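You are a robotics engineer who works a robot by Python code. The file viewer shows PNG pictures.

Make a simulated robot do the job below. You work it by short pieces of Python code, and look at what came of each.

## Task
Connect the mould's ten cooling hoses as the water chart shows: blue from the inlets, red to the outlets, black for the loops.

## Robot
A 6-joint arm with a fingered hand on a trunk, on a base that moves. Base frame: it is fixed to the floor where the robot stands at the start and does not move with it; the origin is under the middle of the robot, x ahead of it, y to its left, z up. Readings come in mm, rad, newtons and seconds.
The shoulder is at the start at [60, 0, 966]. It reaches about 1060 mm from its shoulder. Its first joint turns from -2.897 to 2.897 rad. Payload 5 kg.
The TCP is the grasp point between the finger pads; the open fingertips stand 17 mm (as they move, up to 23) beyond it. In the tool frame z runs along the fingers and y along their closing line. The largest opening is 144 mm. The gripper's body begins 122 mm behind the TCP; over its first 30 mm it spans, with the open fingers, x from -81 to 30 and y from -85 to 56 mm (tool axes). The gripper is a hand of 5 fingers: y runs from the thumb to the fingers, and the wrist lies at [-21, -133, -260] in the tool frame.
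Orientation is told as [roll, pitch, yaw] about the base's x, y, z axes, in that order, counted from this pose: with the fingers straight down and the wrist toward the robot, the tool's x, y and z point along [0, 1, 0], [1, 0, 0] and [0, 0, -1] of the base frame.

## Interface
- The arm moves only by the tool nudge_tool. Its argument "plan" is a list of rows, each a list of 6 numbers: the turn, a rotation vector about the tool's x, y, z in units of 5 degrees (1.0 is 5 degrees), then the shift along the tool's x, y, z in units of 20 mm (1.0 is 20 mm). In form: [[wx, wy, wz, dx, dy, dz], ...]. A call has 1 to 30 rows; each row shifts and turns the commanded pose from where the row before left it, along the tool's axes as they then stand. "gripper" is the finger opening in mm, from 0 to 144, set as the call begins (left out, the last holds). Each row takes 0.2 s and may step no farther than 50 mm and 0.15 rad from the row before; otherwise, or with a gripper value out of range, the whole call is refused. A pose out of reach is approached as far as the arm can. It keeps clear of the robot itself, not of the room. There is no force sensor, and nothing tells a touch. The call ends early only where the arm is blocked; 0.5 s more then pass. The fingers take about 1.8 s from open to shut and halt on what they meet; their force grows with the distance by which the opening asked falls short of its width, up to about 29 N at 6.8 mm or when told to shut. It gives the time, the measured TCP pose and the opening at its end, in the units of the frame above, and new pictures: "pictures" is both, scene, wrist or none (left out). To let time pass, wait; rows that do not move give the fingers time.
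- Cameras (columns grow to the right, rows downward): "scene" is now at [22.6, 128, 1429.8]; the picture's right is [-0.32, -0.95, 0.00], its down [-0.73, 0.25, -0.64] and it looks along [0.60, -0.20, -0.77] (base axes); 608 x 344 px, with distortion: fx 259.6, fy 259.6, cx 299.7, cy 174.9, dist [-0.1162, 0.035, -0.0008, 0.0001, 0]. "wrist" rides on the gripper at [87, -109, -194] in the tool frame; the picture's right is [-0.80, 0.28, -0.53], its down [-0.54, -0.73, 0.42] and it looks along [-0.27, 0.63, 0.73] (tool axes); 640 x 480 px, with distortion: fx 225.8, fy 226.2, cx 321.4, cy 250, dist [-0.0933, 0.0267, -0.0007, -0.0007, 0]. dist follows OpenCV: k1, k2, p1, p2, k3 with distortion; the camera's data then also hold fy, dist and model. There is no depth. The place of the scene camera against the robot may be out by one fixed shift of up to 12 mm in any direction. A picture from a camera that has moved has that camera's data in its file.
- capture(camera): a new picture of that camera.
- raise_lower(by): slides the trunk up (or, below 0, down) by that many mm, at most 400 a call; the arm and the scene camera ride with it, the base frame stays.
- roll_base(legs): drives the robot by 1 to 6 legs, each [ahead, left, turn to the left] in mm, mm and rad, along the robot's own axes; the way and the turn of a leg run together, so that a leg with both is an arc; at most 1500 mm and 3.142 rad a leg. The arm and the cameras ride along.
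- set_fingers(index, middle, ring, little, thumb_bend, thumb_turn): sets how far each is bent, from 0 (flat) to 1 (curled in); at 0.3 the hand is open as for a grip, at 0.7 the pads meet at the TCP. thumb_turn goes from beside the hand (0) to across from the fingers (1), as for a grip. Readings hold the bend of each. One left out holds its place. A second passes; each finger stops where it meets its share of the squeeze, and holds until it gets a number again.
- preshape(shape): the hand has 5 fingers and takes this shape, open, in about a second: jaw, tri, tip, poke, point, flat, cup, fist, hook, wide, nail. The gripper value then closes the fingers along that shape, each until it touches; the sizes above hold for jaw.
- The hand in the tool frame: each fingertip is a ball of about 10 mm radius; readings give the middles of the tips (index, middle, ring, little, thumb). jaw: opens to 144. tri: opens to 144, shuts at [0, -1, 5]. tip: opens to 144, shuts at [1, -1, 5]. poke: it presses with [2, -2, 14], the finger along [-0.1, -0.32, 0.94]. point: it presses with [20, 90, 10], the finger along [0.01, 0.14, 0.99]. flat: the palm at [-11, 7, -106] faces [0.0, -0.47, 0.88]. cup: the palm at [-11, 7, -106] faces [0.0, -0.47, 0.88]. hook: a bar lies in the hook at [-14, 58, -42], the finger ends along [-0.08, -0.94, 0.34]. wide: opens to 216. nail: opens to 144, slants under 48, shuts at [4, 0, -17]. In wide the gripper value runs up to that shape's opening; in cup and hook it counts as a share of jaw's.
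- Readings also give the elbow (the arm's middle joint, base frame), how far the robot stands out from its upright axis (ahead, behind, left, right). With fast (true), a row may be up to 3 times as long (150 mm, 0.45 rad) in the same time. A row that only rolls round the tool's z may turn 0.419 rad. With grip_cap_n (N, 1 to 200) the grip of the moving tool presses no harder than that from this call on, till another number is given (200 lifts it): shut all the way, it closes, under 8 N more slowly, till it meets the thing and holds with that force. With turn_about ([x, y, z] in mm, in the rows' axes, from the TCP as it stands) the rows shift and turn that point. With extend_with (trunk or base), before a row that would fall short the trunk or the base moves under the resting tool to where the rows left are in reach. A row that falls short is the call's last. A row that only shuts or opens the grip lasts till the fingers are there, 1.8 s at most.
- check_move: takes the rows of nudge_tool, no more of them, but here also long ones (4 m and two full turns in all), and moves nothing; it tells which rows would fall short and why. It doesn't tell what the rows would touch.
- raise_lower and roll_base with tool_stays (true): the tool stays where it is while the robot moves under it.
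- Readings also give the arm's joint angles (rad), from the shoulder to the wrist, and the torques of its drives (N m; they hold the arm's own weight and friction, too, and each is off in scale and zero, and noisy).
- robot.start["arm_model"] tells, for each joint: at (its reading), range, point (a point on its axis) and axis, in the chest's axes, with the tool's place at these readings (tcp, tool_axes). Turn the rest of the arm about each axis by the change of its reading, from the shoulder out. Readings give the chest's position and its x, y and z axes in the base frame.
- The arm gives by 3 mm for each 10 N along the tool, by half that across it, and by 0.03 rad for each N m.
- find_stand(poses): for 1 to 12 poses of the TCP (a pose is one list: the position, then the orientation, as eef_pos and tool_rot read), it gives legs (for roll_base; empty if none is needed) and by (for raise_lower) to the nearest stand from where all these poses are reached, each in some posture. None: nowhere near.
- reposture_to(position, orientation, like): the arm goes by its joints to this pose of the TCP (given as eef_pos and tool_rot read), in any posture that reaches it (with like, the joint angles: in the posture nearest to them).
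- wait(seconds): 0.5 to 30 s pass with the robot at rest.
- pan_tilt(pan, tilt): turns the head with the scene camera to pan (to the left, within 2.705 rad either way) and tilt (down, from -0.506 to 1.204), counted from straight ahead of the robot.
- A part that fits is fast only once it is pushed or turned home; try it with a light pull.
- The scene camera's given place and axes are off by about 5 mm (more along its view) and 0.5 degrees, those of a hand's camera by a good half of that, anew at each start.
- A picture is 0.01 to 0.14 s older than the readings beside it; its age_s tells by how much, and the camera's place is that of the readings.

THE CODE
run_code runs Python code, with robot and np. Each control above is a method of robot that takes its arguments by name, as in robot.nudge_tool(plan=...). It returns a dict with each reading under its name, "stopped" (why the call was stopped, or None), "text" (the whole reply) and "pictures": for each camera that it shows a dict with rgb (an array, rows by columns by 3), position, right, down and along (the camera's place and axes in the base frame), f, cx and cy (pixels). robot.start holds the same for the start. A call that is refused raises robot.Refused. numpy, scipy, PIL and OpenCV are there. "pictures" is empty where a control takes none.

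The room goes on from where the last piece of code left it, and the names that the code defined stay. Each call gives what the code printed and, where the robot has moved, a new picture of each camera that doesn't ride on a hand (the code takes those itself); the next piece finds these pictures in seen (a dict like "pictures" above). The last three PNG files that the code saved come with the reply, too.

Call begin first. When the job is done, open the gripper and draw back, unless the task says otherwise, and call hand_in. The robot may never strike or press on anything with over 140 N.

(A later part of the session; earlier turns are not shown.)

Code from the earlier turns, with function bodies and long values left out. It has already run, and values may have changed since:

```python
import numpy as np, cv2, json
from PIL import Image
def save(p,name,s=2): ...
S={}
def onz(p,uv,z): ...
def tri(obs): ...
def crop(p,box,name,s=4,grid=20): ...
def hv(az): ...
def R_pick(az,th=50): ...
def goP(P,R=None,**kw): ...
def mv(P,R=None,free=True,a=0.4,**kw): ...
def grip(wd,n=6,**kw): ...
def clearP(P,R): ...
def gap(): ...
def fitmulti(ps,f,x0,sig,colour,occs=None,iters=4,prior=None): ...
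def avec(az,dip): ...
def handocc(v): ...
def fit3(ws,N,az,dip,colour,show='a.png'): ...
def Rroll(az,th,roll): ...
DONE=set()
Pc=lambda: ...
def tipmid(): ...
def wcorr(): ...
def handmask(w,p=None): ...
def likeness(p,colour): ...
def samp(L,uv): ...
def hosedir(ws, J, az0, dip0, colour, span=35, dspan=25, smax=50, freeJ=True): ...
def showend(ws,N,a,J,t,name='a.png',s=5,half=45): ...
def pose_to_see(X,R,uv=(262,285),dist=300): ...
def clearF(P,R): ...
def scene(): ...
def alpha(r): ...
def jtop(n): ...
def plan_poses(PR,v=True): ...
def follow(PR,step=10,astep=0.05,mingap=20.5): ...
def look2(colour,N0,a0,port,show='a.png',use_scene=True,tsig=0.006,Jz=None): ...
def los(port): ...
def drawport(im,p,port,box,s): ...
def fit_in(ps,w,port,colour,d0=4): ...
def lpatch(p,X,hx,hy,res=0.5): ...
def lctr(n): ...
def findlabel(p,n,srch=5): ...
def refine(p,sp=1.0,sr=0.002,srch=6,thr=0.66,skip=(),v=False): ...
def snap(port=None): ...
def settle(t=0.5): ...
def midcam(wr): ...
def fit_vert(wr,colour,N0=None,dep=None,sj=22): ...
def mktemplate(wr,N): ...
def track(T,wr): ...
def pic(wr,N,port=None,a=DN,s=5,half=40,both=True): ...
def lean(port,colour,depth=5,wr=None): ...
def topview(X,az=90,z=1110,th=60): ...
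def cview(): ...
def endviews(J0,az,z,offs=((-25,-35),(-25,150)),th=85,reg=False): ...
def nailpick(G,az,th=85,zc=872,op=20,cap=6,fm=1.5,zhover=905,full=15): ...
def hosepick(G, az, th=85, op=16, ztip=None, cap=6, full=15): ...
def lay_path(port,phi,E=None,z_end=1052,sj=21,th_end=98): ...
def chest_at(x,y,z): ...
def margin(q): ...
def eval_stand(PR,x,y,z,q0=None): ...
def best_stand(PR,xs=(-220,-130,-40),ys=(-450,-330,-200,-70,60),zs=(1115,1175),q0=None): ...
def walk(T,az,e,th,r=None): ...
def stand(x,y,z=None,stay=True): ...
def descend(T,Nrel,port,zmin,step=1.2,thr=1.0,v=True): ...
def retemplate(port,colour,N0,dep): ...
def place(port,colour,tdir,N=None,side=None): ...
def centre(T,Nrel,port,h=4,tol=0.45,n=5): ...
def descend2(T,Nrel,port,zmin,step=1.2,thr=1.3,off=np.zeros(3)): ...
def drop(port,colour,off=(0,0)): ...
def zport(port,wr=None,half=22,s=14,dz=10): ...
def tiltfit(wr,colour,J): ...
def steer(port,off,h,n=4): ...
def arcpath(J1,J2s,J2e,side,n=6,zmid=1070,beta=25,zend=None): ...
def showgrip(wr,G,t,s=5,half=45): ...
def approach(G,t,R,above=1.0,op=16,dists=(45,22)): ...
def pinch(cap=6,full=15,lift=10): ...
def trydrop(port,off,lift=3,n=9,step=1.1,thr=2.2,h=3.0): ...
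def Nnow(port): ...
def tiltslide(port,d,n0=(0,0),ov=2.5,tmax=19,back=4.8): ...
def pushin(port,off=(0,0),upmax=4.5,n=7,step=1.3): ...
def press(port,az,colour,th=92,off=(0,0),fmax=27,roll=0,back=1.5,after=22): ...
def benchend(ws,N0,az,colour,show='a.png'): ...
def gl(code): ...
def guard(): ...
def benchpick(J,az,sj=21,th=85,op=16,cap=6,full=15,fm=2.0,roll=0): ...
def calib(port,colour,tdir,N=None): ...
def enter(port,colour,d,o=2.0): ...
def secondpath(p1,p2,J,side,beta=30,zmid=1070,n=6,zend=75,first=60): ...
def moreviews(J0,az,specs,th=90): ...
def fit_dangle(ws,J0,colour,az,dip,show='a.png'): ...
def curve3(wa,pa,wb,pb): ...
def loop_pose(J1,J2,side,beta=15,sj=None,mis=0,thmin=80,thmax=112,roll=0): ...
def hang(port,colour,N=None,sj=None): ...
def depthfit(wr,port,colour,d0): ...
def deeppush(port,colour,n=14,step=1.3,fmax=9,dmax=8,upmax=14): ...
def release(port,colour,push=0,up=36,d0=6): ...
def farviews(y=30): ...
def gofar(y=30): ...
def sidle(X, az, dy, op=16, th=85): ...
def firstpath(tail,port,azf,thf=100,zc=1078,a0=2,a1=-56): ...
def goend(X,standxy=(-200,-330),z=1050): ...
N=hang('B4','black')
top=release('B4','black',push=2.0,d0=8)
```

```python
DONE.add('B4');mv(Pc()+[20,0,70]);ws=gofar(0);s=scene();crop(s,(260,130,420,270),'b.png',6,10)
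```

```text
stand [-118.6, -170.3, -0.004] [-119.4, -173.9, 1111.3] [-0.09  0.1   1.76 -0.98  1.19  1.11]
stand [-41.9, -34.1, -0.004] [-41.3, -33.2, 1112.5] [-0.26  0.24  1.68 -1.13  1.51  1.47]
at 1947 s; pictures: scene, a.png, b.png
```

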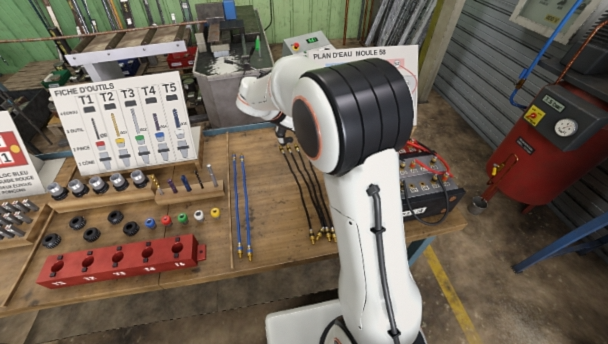

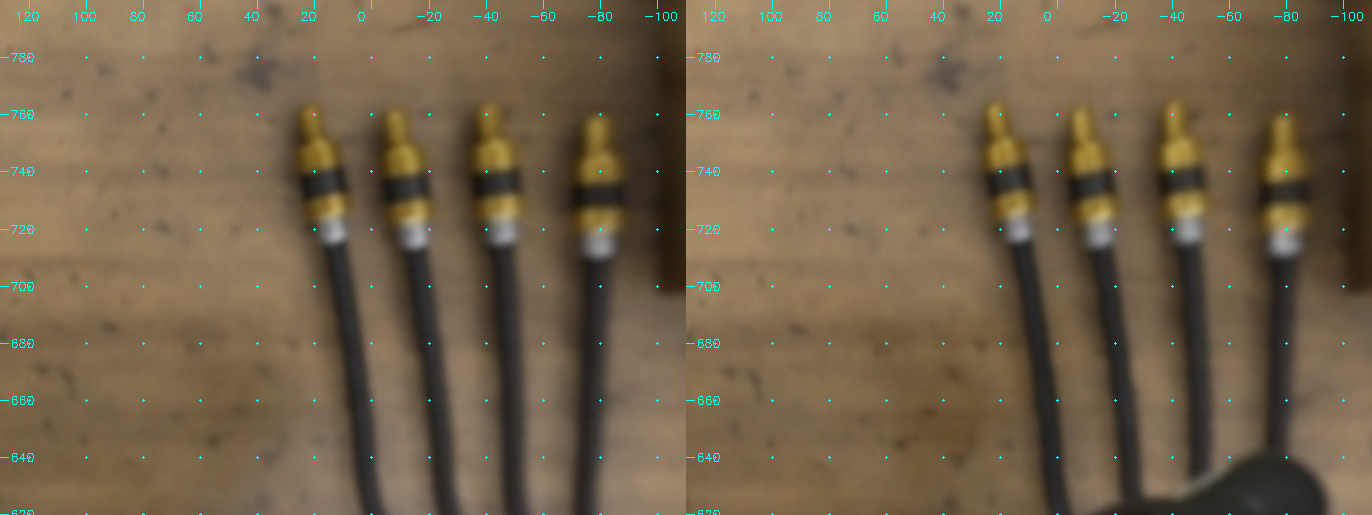

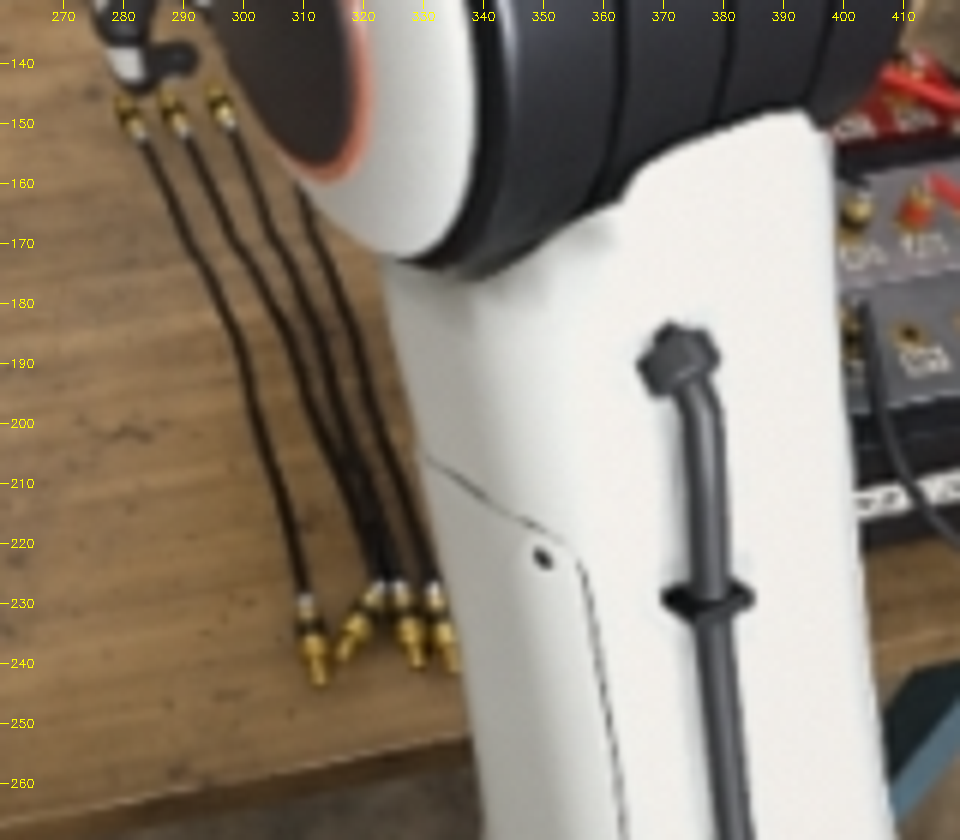

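```python
J,t,az=benchend(ws,(763,21),10,'black',show='b.png');S['sj']=16
tail=onz(s,(310,228),869.5);print(tail)
Jo=J+4.5*np.cross([0,0,1.],hv(az));benchpick(Jo,az,sj=16,full=12)
```

```text
fit N [762.21  22.47 867.89] az 11.1 dip 2.1 e 0.09
N [762.33  22.92 869.5 ] az 11.5 e 0.09 J [715.3   13.31 869.5 ] hose az 9.7 dip -2.6 [-0.14  0.31 -0.1 ] sc 0.37
[375.47 -14.34 869.5 ]
876:876.8/0.6N 875:876.3/1.3N 874:875.4/1.5N 873:875.1/2.3N
z 874.8 gap 23.8 23.8 -> 22.6
at 1961 s; pictures: scene, b.png, a.png
```

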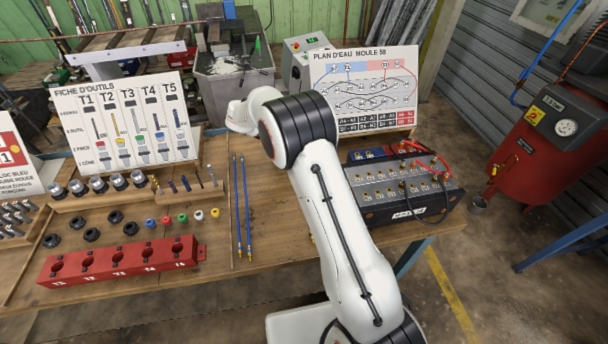

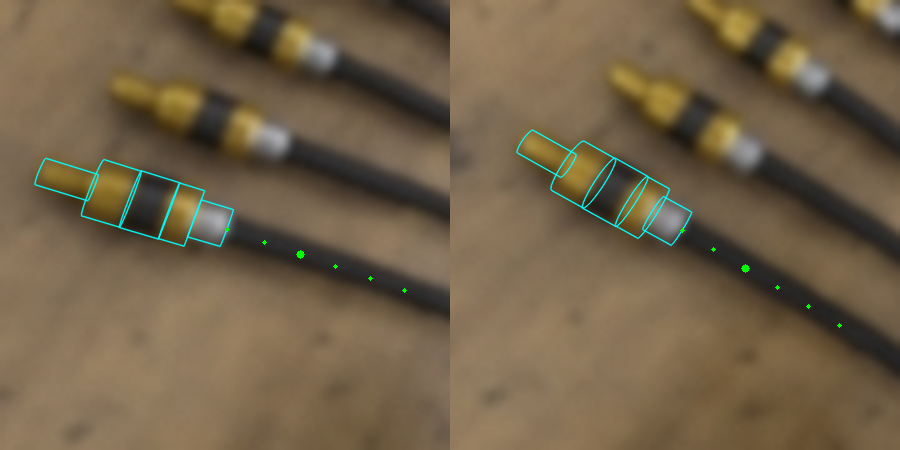

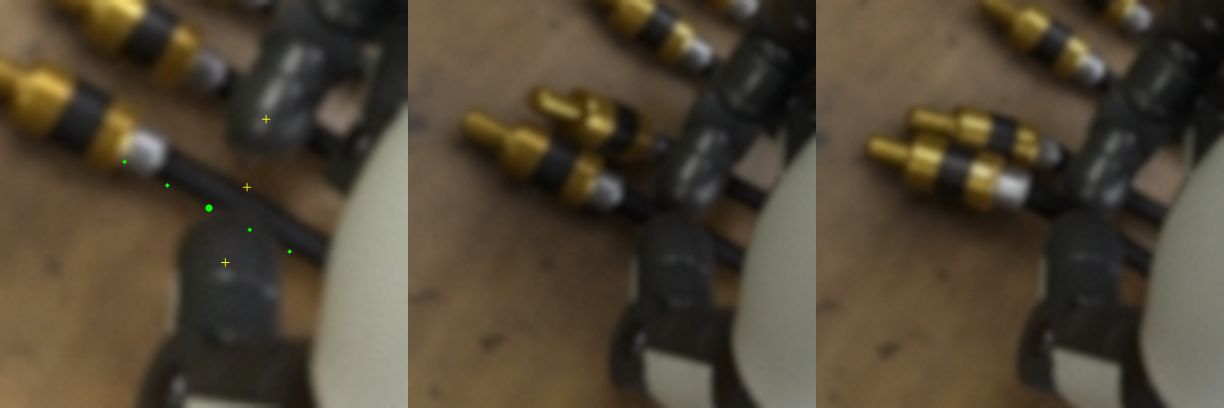

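```python
P_=Pc().copy();goP(P_+[-4,60,0],step=6,quiet=True);goP(np.r_[Pc()[:2],875],step=3,quiet=True);grip(16,n=5,grip_cap_n=15);mv(Pc()+[0,0,45],step=10);ws=farviews(50)
```

```text
at 1972 s; pictures: scene, a.png
```

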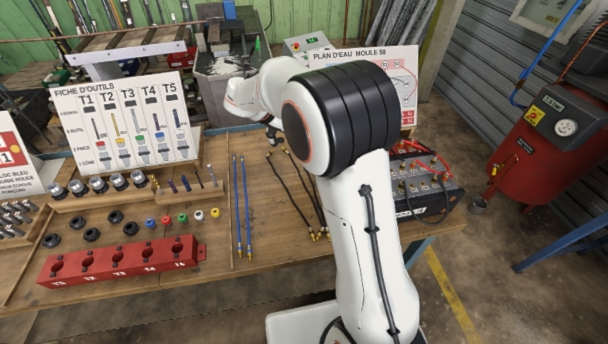

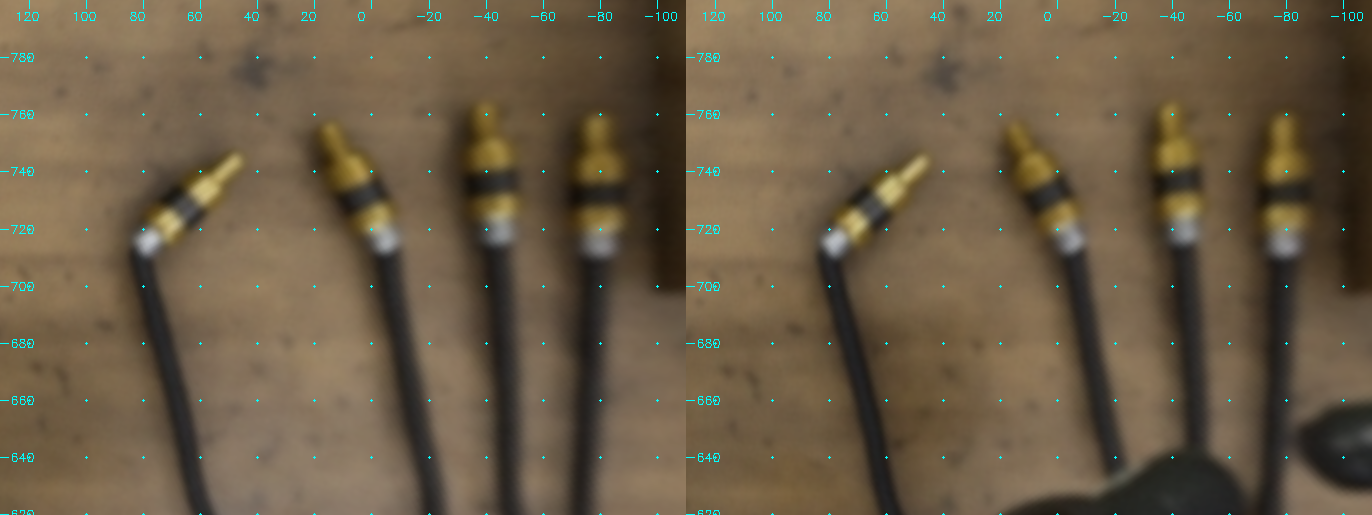

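```python
def benchend(ws,N0,az,colour,haz=None,show='b.png'):
    f=lambda x:(np.array([x[0],x[1],869.5]),hv(x[2]))
    x,e=fitmulti(ws,f,[N0[0],N0[1],az],[.5,.5,1],colour,[handocc(w) for w in ws]);N,a=f(x);J=N-48*a
    az2,dip,J2,sc=hosedir(ws,J,x[2] if haz is None else haz,-3,colour,span=15,dspan=3);t=avec(az2,dip);print('N',N,'az %.1f e %.2f'%(x[2],e),'J',J,'hose az %.1f dip %.1f'%(az2,dip),J2-J,'sc %.2f'%sc)
    showend(ws,N,a,J2,t,show);return J2,t,az2
J,t,az=benchend(ws,(745,46),-47,'black',haz=15);benchpick(J,az,sj=17,full=11)
tail=np.array([375,-12,870.]);PR=firstpath(tail,'B6',-92,a0=13,a1=-56,thf=102,zc=1082)
PR[5]=(np.array([500,-270,1078.]),PR[5][1]);PR[6]=(np.array([455,-325,1083.]),PR[6][1]);plan_poses(PR)
```

```text
N [744.48  47.3  869.5 ] az -46.8 e 0.14 J [711.64  82.31 869.5 ] hose az 17.2 dip -9.0 [-0.07 -0.16 -0.01] sc 0.34
876:876.1/-0.0N 875:874.1/0.0N 874:873.5/-0.7N 873:873.7/-0.5N 872:872.4/-0.6N 871:872.4/0.2N 870:871.4/1.3N 869:871.2/3.2N
z 870.6 gap 24.4 24.4 -> 24.8
[691.  61. 916.] [-0.34  0.74  1.4  -1.11  1.32  1.72] 0.000 0.04 (72.5, 'bench', 'thumb') (np.float64(42.6), 'bench')
[678.  -7. 980.] [-0.26  0.61  1.47 -1.13  1.41  1.8 ] 0.000 0.04 (57.4, 'wchart', 'idx') (np.float64(63.3), 'wstand')
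[ 626. -129. 1030.] [-0.09  0.52  1.49 -1.16  1.66  1.88] 0.000 0.05 (82.2, 'manifold', 'idx') (np.float64(63.8), 'manifold')
[ 572. -190. 1049.] [ 0.01  0.47  1.51 -1.17  1.82  1.94] 0.000 0.06 (96.7, 'plateB', 'curled') (np.float64(65.1), 'manifold')
[ 522. -230. 1061.] [ 0.12  0.44  1.52 -1.16  1.97  1.94] 0.000 0.05 (106.6, 'manifold', 'thumb') (np.float64(77.1), 'mould')
[ 500. -270. 1078.] [ 0.27  0.54  1.31 -1.21  2.31  1.77] 0.000 0.09 (124.0, 'manifold', 'thumb') (np.float64(94.0), 'mould')
[ 455. -325. 1083.] [ 0.47  0.59  1.21 -1.24  2.55  1.63] 0.000 0.07 (128.7, 'mould', 'thumb') (np.float64(99.0), 'mould')
[ 398. -356. 1082.] [ 0.61  0.54  1.3  -1.22  2.54  1.47] 0.000 0.06 (126.7, 'mould', 'thumb') (np.float64(97.9), 'mould')
21 None
at 1988 s; pictures: scene, b.png, a.png
```

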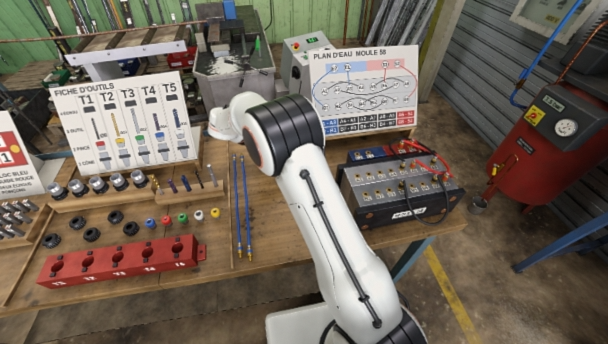

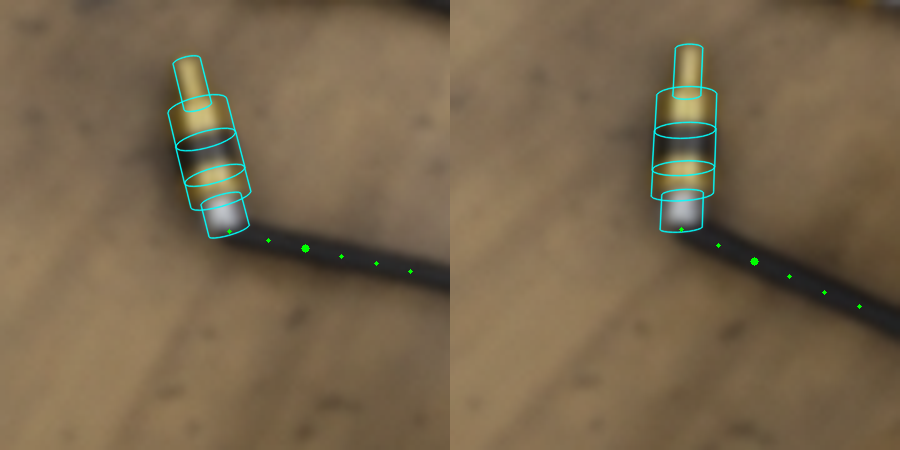

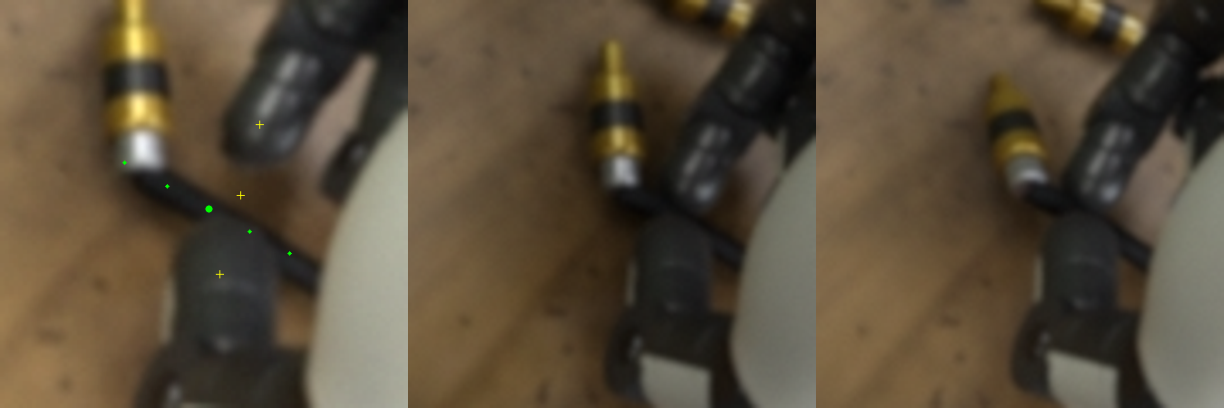

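```python
grip(0,n=3,grip_cap_n=12);follow(PR[:5],step=12,astep=0.06);print(gap());follow(PR[5:],step=10,astep=0.05);mv(Pc()+[0,0,-28],R_pick(-92,106),step=6,astep=0.03);settle(3);N=hang('B6','black');save(snap(),'c.png',1.5)
```

```text
24.28044480646926
marks 9 nose [ 1.34 -1.49 29.77] e 0.18 swivel-tips [ -0.56 -16.28  -3.28] tilt [-0.54  1.15  0.02] cam [ 105.83 -114.94  228.83] gap 23.7
at 2010 s; pictures: scene, b.png, c.png
```

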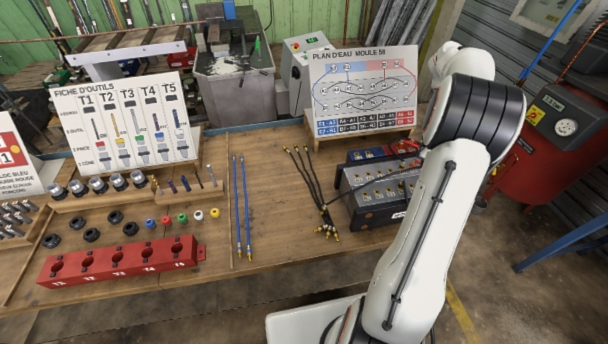

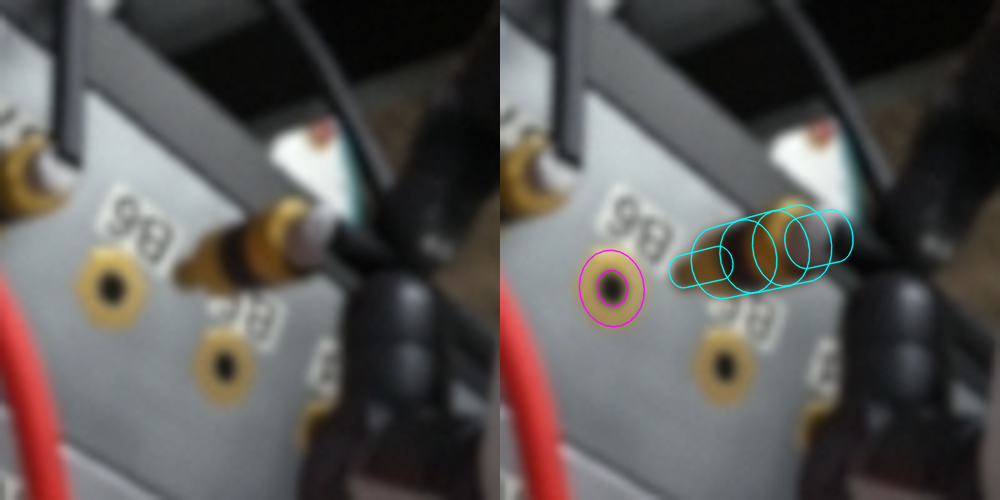

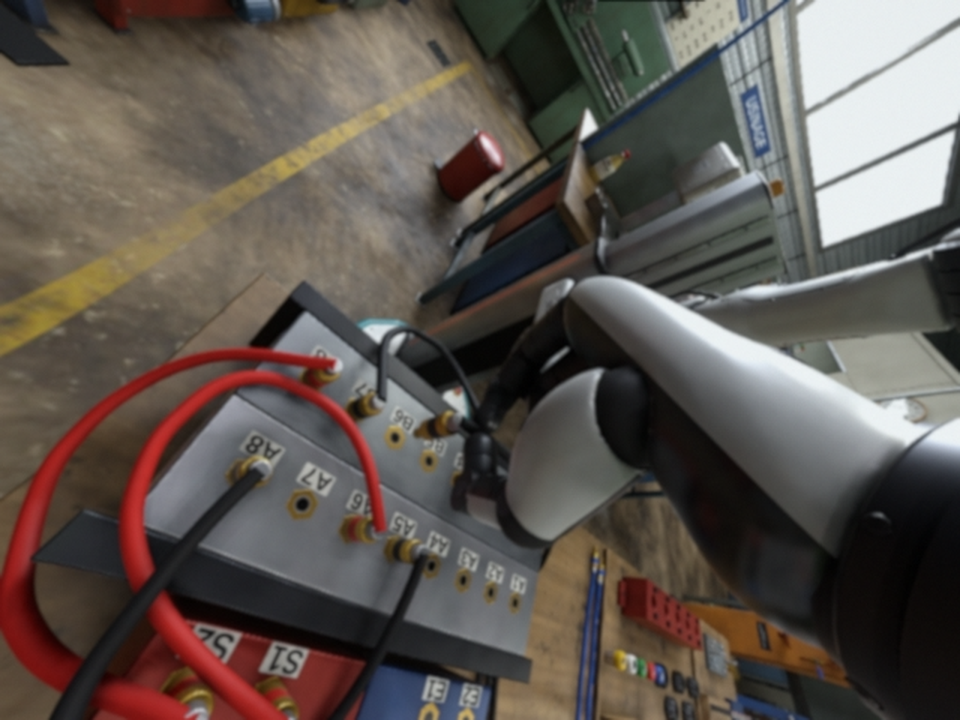

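```python
calib('B6','black',(9,8),N);dep=enter('B6','black',(-0.68,0.73))
if dep>2.2:
    Image.open('a.png').save('c.png');d_=deeppush('B6','black',n=7,fmax=3.0,dmax=7,upmax=8)
```

```text
marks 7 at [8.53 9.49 7.06] e 0.14 swivel-tips [ -0.57 -16.94  -4.53] gap 23.7
   5.3:0.3/-0.2 3.7:0.1/-0.4 2.8:0.1/0.1 1.8:0.2/0.1 0.6:0.2/-0.1 -0.4:0.1/0.0 -1.8:1.4/0.0
touch at -0.5
steer [9.94 9.34 5.18] 0
steer [-1.5   1.96  2.86] 3
   2.6:-0.3/1.4 0.4:0.1/1.5 -0.3:0.3/1.3 -1.7:1.5/1.0 -2.1:2.6/0.9
B6 first depth -0.3 xy [-1.27  2.38]
tilted [-14.75  14.69  -8.78] gap 22.5
back [ 0.23 -0.16 -4.9 ] 2.4/0.7 depth 2.5 gap 22.5
N [ 0.28 -0.56 -5.4 ] depth 4.5 ac 2.2 e 0.19 tips [ 2.23 17.36 46.84] F [ 0.5 -0.1  0.1] gap 22.5
N [-1.05  0.35 -5.98] depth 4.0 ac 1.8 e 0.18 tips [ 1.34 18.09 45.8 ] F [ 0.  -0.4  1.7] gap 22.5
N [ 0.12 -0.22 -7.52] depth 5.9 ac 2.4 e 0.17 tips [ 2.46 17.36 44.16] F [ 1.  -0.5  2.6] gap 22.5
N [-0.93  0.84 -7.98] depth 5.3 ac 2.1 e 0.17 tips [ 1.71 18.14 43.24] F [ 0.2 -0.7  4.6] gap 22.5
at 2052 s; pictures: scene, b.png, c.png, a.png
```

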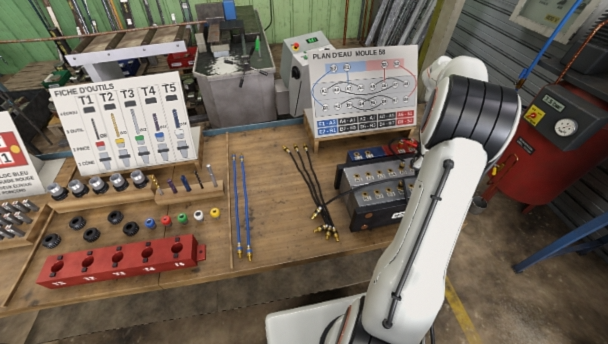

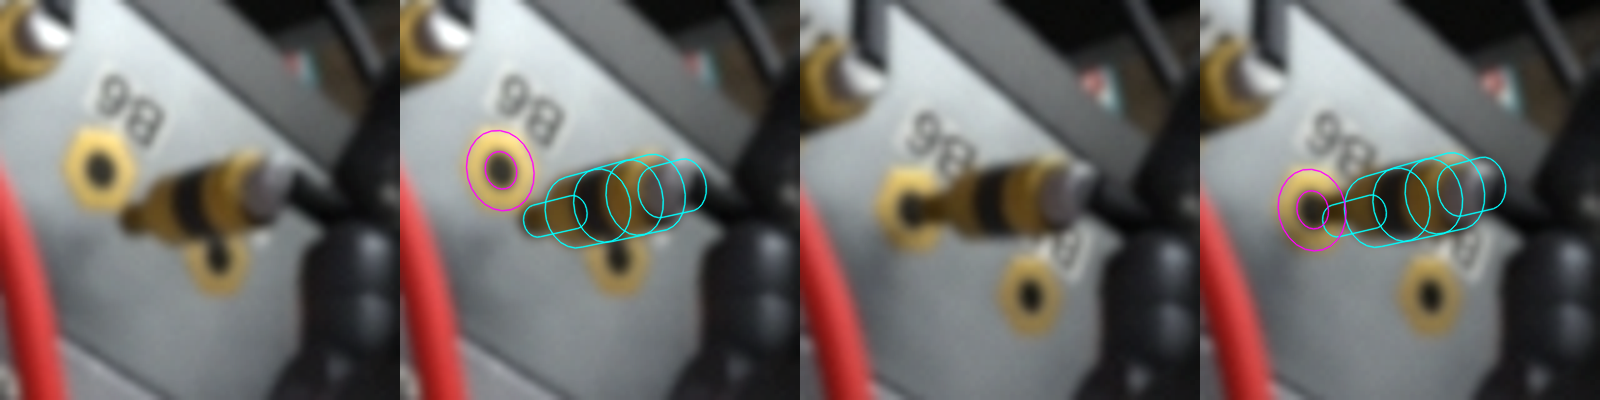

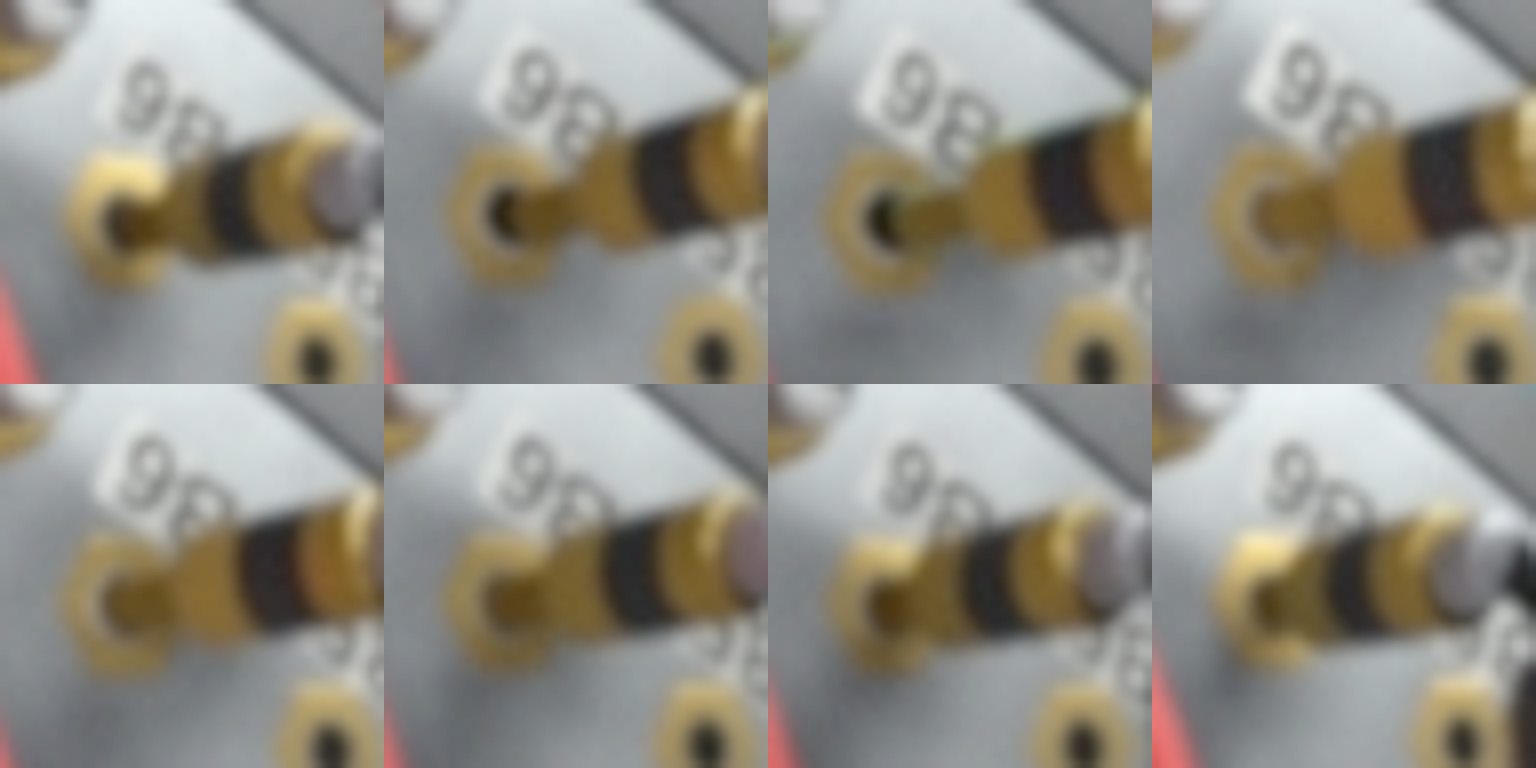

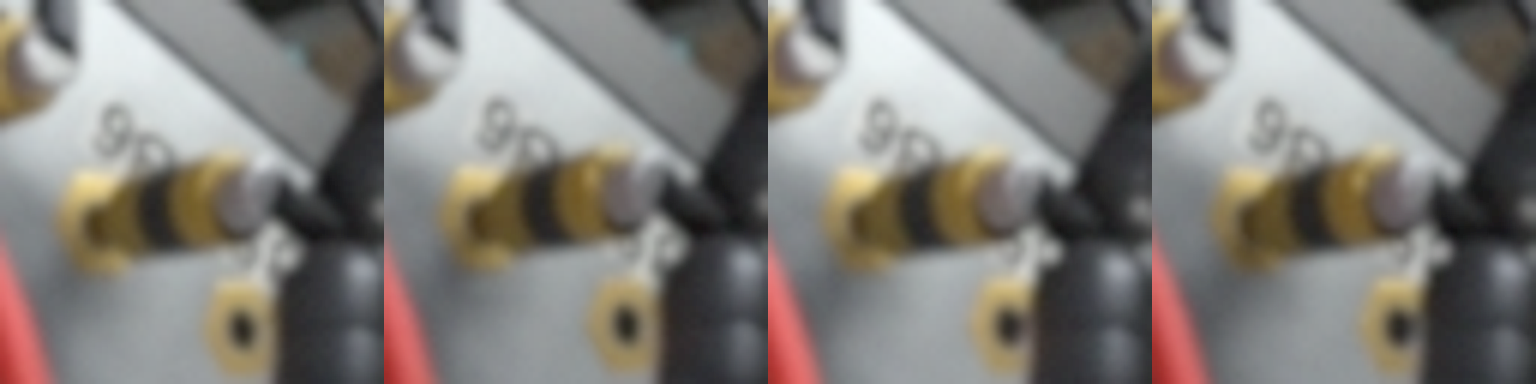

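```python
d_=deeppush('B6','black',n=4,fmax=3.0,dmax=7.8,upmax=9)
top=release('B6','black',d0=max(4,d_-1));Image.open('a.png').save('b.png')
```

```text
N [-0.91  0.6  -8.99] depth 6.0 ac 2.2 e 0.18 tips [ 1.76 17.99 42.29] F [-0.2  0.8 -0.2] gap 22.5
N [ 0.49  0.13 -9.52] depth 7.2 ac 3.1 e 0.18 tips [ 2.92 17.31 41.74] F [-0.6  1.1  1.9] gap 22.5
N [ -0.12  -0.16 -10.98] depth 9.0 ac 2.0 e 0.18 tips [ 2.28 16.97 40.25] F [0.  0.9 0.5] gap 22.5
depth/ac/e [7.48 0.07 0.18]
lean: top at [-1.09  1.27 39.95] e 0.18
at 2065 s; pictures: scene, a.png, b.png
```

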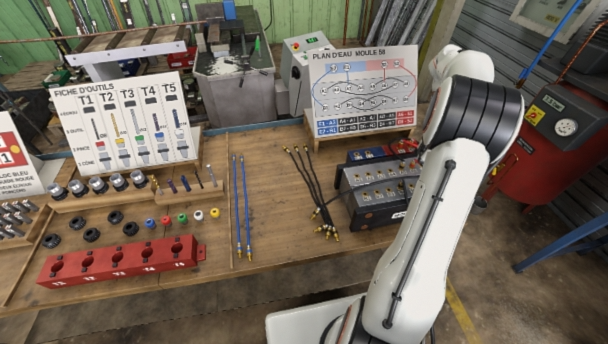

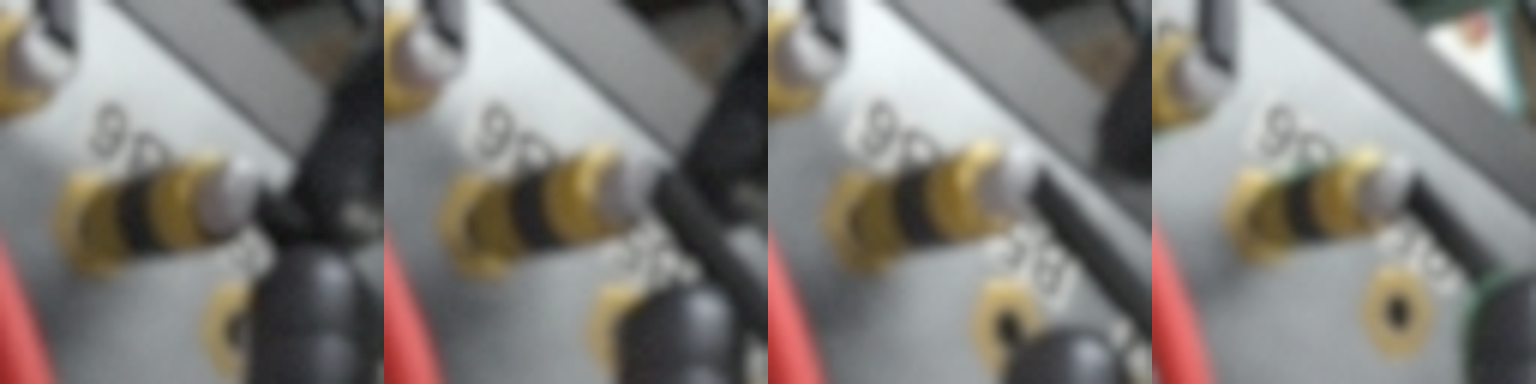

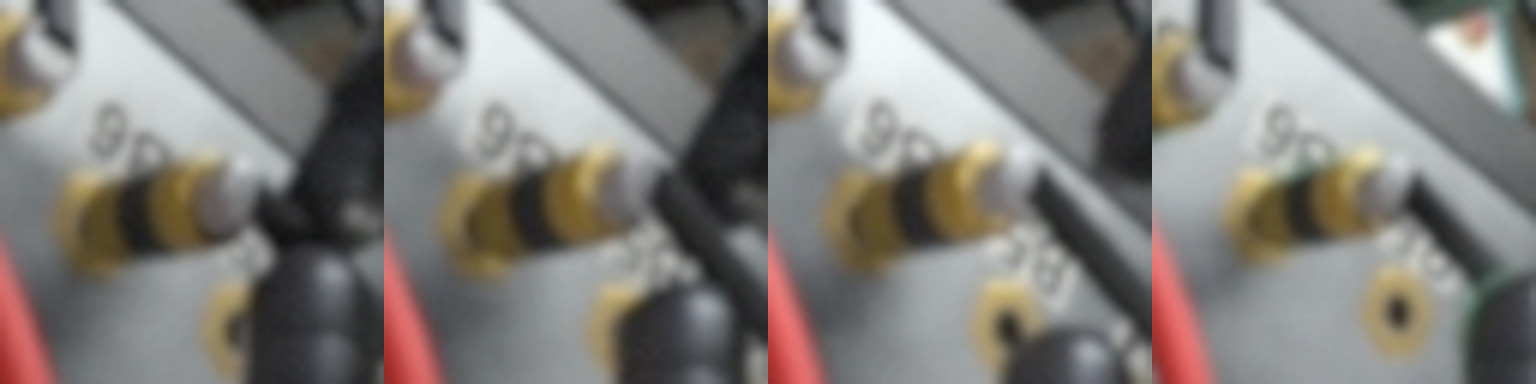

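```python
dep=press('B6',-90,'black',off=top*0.8);Image.open('a.png').save('b.png');assert dep>11.5;DONE.add('B6')
mv(Pc()+[20,20,70],R_pick(-70,92));w1,s=goend((420,-55,890),z=1040)
```

```text
B6 press 57.6/1 56.2/0 53.0/-0 53.9/3 53.3/6 51.4/7 50.9/8 49.7/11 48.8/14 46.4/11 43.8/13 43.6/14 43.6/20 43.1/24 42.9/27 43.7/31 F [-0.84  2.29 31.18] xy [-1.59  2.99] gap 13.1
B6 depth 13.7 e 0.14
stand [-198.2, -333.5, 0.001] [-199.0, -330.6, 1111.9] [-0.28  0.46  1.3  -1.26  2.03  1.39]
at 2106 s; pictures: scene, b.png, a.png
```

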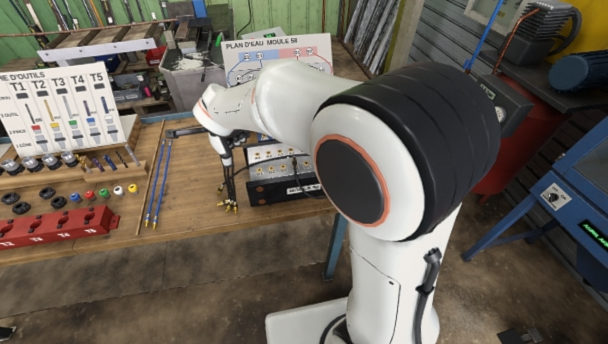

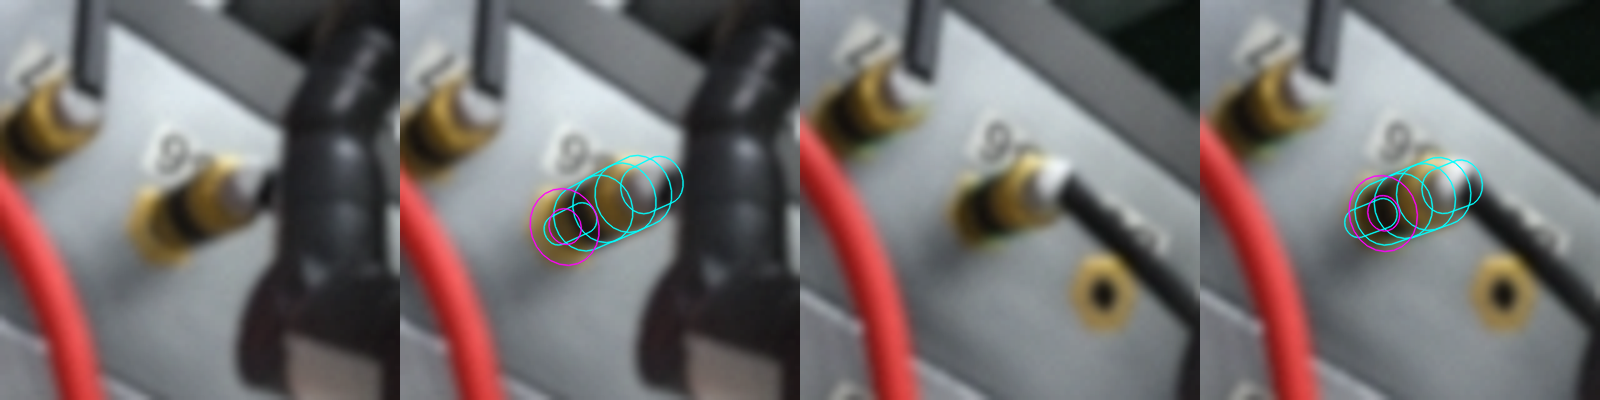

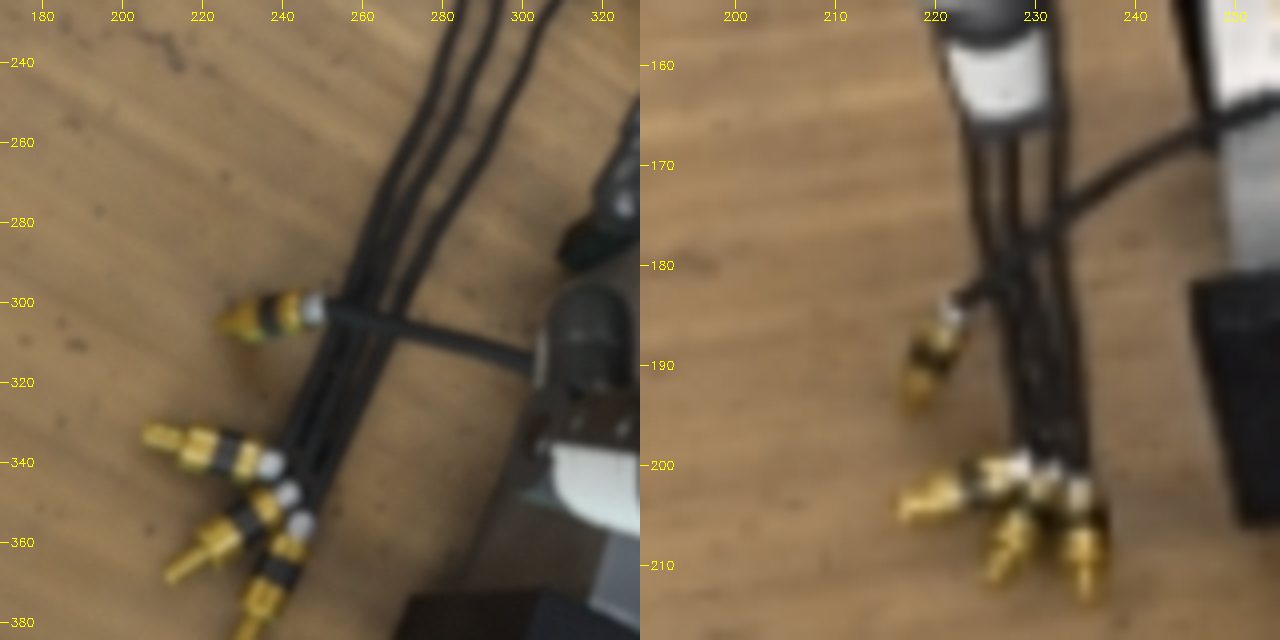

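```python
J0,e=tri([(w1,(250,301.5)),(s,(222,184))]);N0=onz(w1,(225,306),865);print(J0,e,N0,np.linalg.norm(J0-N0))
ws=[w1]+moreviews(J0,92,((-40,110,1030),(-10,10,985)))
def fit_lean(ws,N0,J0,colour,haz,hdip):
    a=(N0-J0)/np.linalg.norm(N0-J0);x=fit3(ws,J0+48*a,np.degrees(np.arctan2(a[1],a[0])),np.degrees(np.arcsin(-a[2])),colour,show=None);N=x[:3];a=avec(x[3],x[4]);J=N-48*a
    az,dip,J2,sc=hosedir(ws,J,haz,hdip,colour,span=15,dspan=15);t=avec(az,dip);print('J',J,'hose az %.1f dip %.1f'%(az,dip),'off',J2-J,'sc %.2f'%sc,'at edge',J2-t*(J2[1]+151)/t[1])
    showend(ws,N,a,J2,t,'a.png',s=6,half=40);return J2,t,az,dip
J,t,az,dip=fit_lean(ws,N0,J0,'black',88,40)
```

```text
[419.54 -51.21 904.04] [array([ 0.2, -0. ]), array([-0.1,  0.1])] [408.45 -26.17 865.  ] 47.689111986672785
marks 8
marks 6
fit N [409.48 -25.68 863.43] az 114.2 dip 51.7 e 0.11
J [421.65 -52.83 901.1 ] hose az 88.2 dip 38.4 off [ 1.44 -0.4   0.67] sc 0.10 at edge [ 420.07 -151.    979.18]
at 2110 s; pictures: scene, a.png
```

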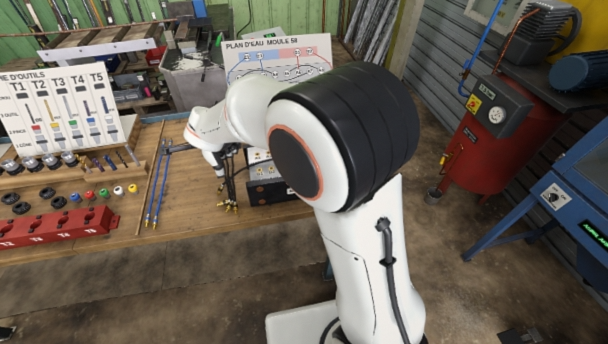

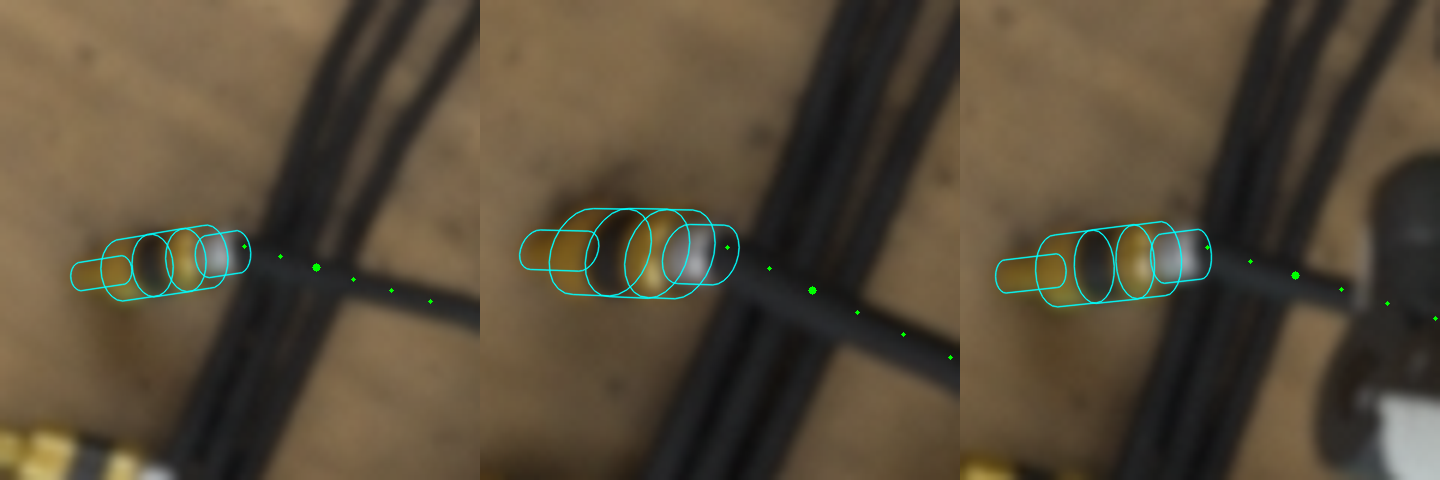

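```python
J=np.array([421.7,-52.8,901.3]);S['sj']=12;G=J-13*t;R=Rroll(az,122,0);print(clearP(G,R),clearF(G,R));assert clearP(G,R)[0][0]>8 and clearF(G,R)[0]>5
approach(G,t,R,above=-2.5);Image.open('a.png').save('b.png');pinch()
```

```text
((53.7, 'mould', 'curled'), array([-0.72,  0.64,  1.66, -1.37,  1.14,  0.94]), np.float64(0.0)) (np.float64(36.3), 'bench')
((53.7, 'mould', 'curled'), array([-0.72,  0.64,  1.66, -1.37,  1.14,  0.94]), np.float64(0.0)) (np.float64(36.3), 'bench')
45 marks 0 err(tool) [-2.29 -1.23 -0.91]
22 marks 0 err(tool) [-2.34  0.79 -1.43]
-2.5 marks 0 err(tool) [ 0.82  0.36 -0.84]
gap 26.0 -> 24.8
at 2121 s; pictures: scene, b.png, a.png
```

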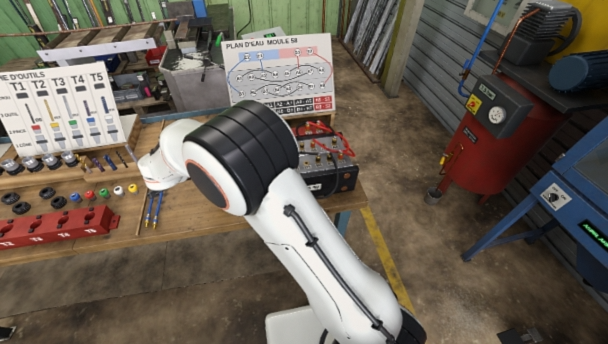

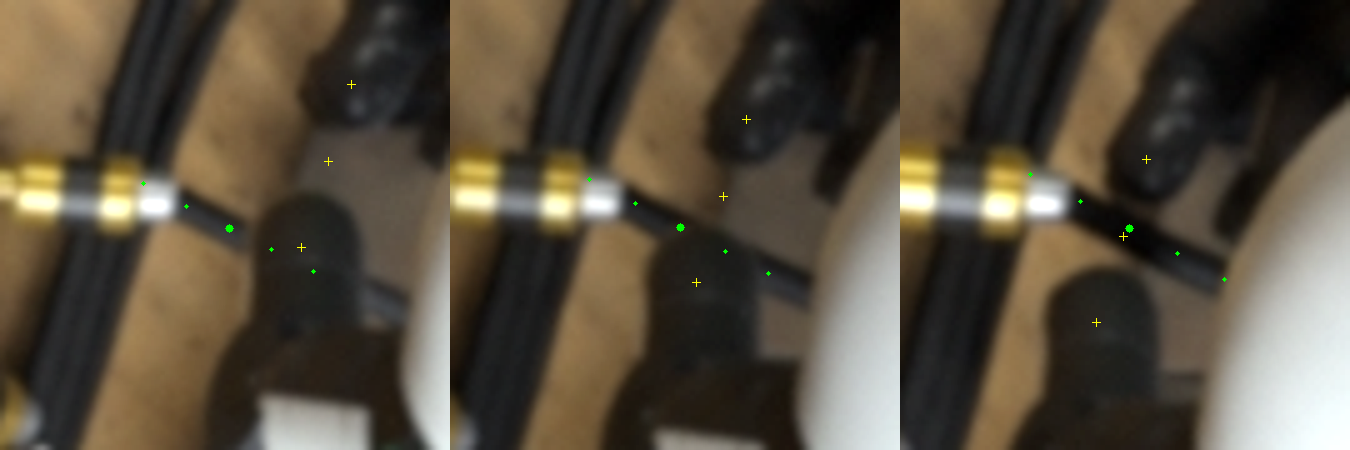

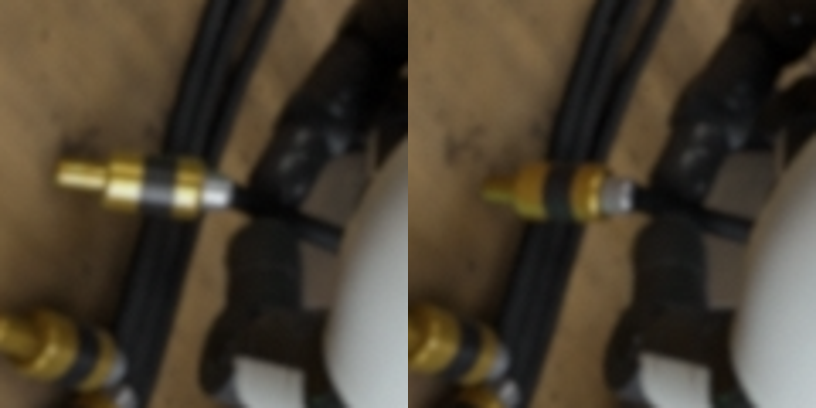

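```python
L=secondpath('B6','B3',J,1,beta=28,zmid=1070,first=70)
for l in L:print(np.round(l[0]),'%.0f %.0f'%l[2:])
follow([l[:2] for l in L[:-1]]+[(L[-1][0],R_pick(-12,108))],astep=0.04);settle(3.5);N=hang('B3','black');save(snap(),'a.png',1.5)
```

```text
[419. -62. 985.] 73 36
[ 416.  -69. 1060.] 62 18
[ 407. -100. 1073.] 43 12
[ 401. -131. 1074.] 33 16
[ 396. -163. 1075.] 25 20
[ 392. -195. 1076.] 17 23
[ 389. -227. 1076.] 11 25
[ 387. -258. 1053.] -1 30
marks 16 nose [ 1.7  -1.07 26.02] e 0.13 swivel-tips [10.57 -2.32 -7.16] tilt [-0.41 -0.11  0.  ] cam [142.63  80.64 224.11] gap 24.6
at 2141 s; pictures: scene, b.png, a.png
```

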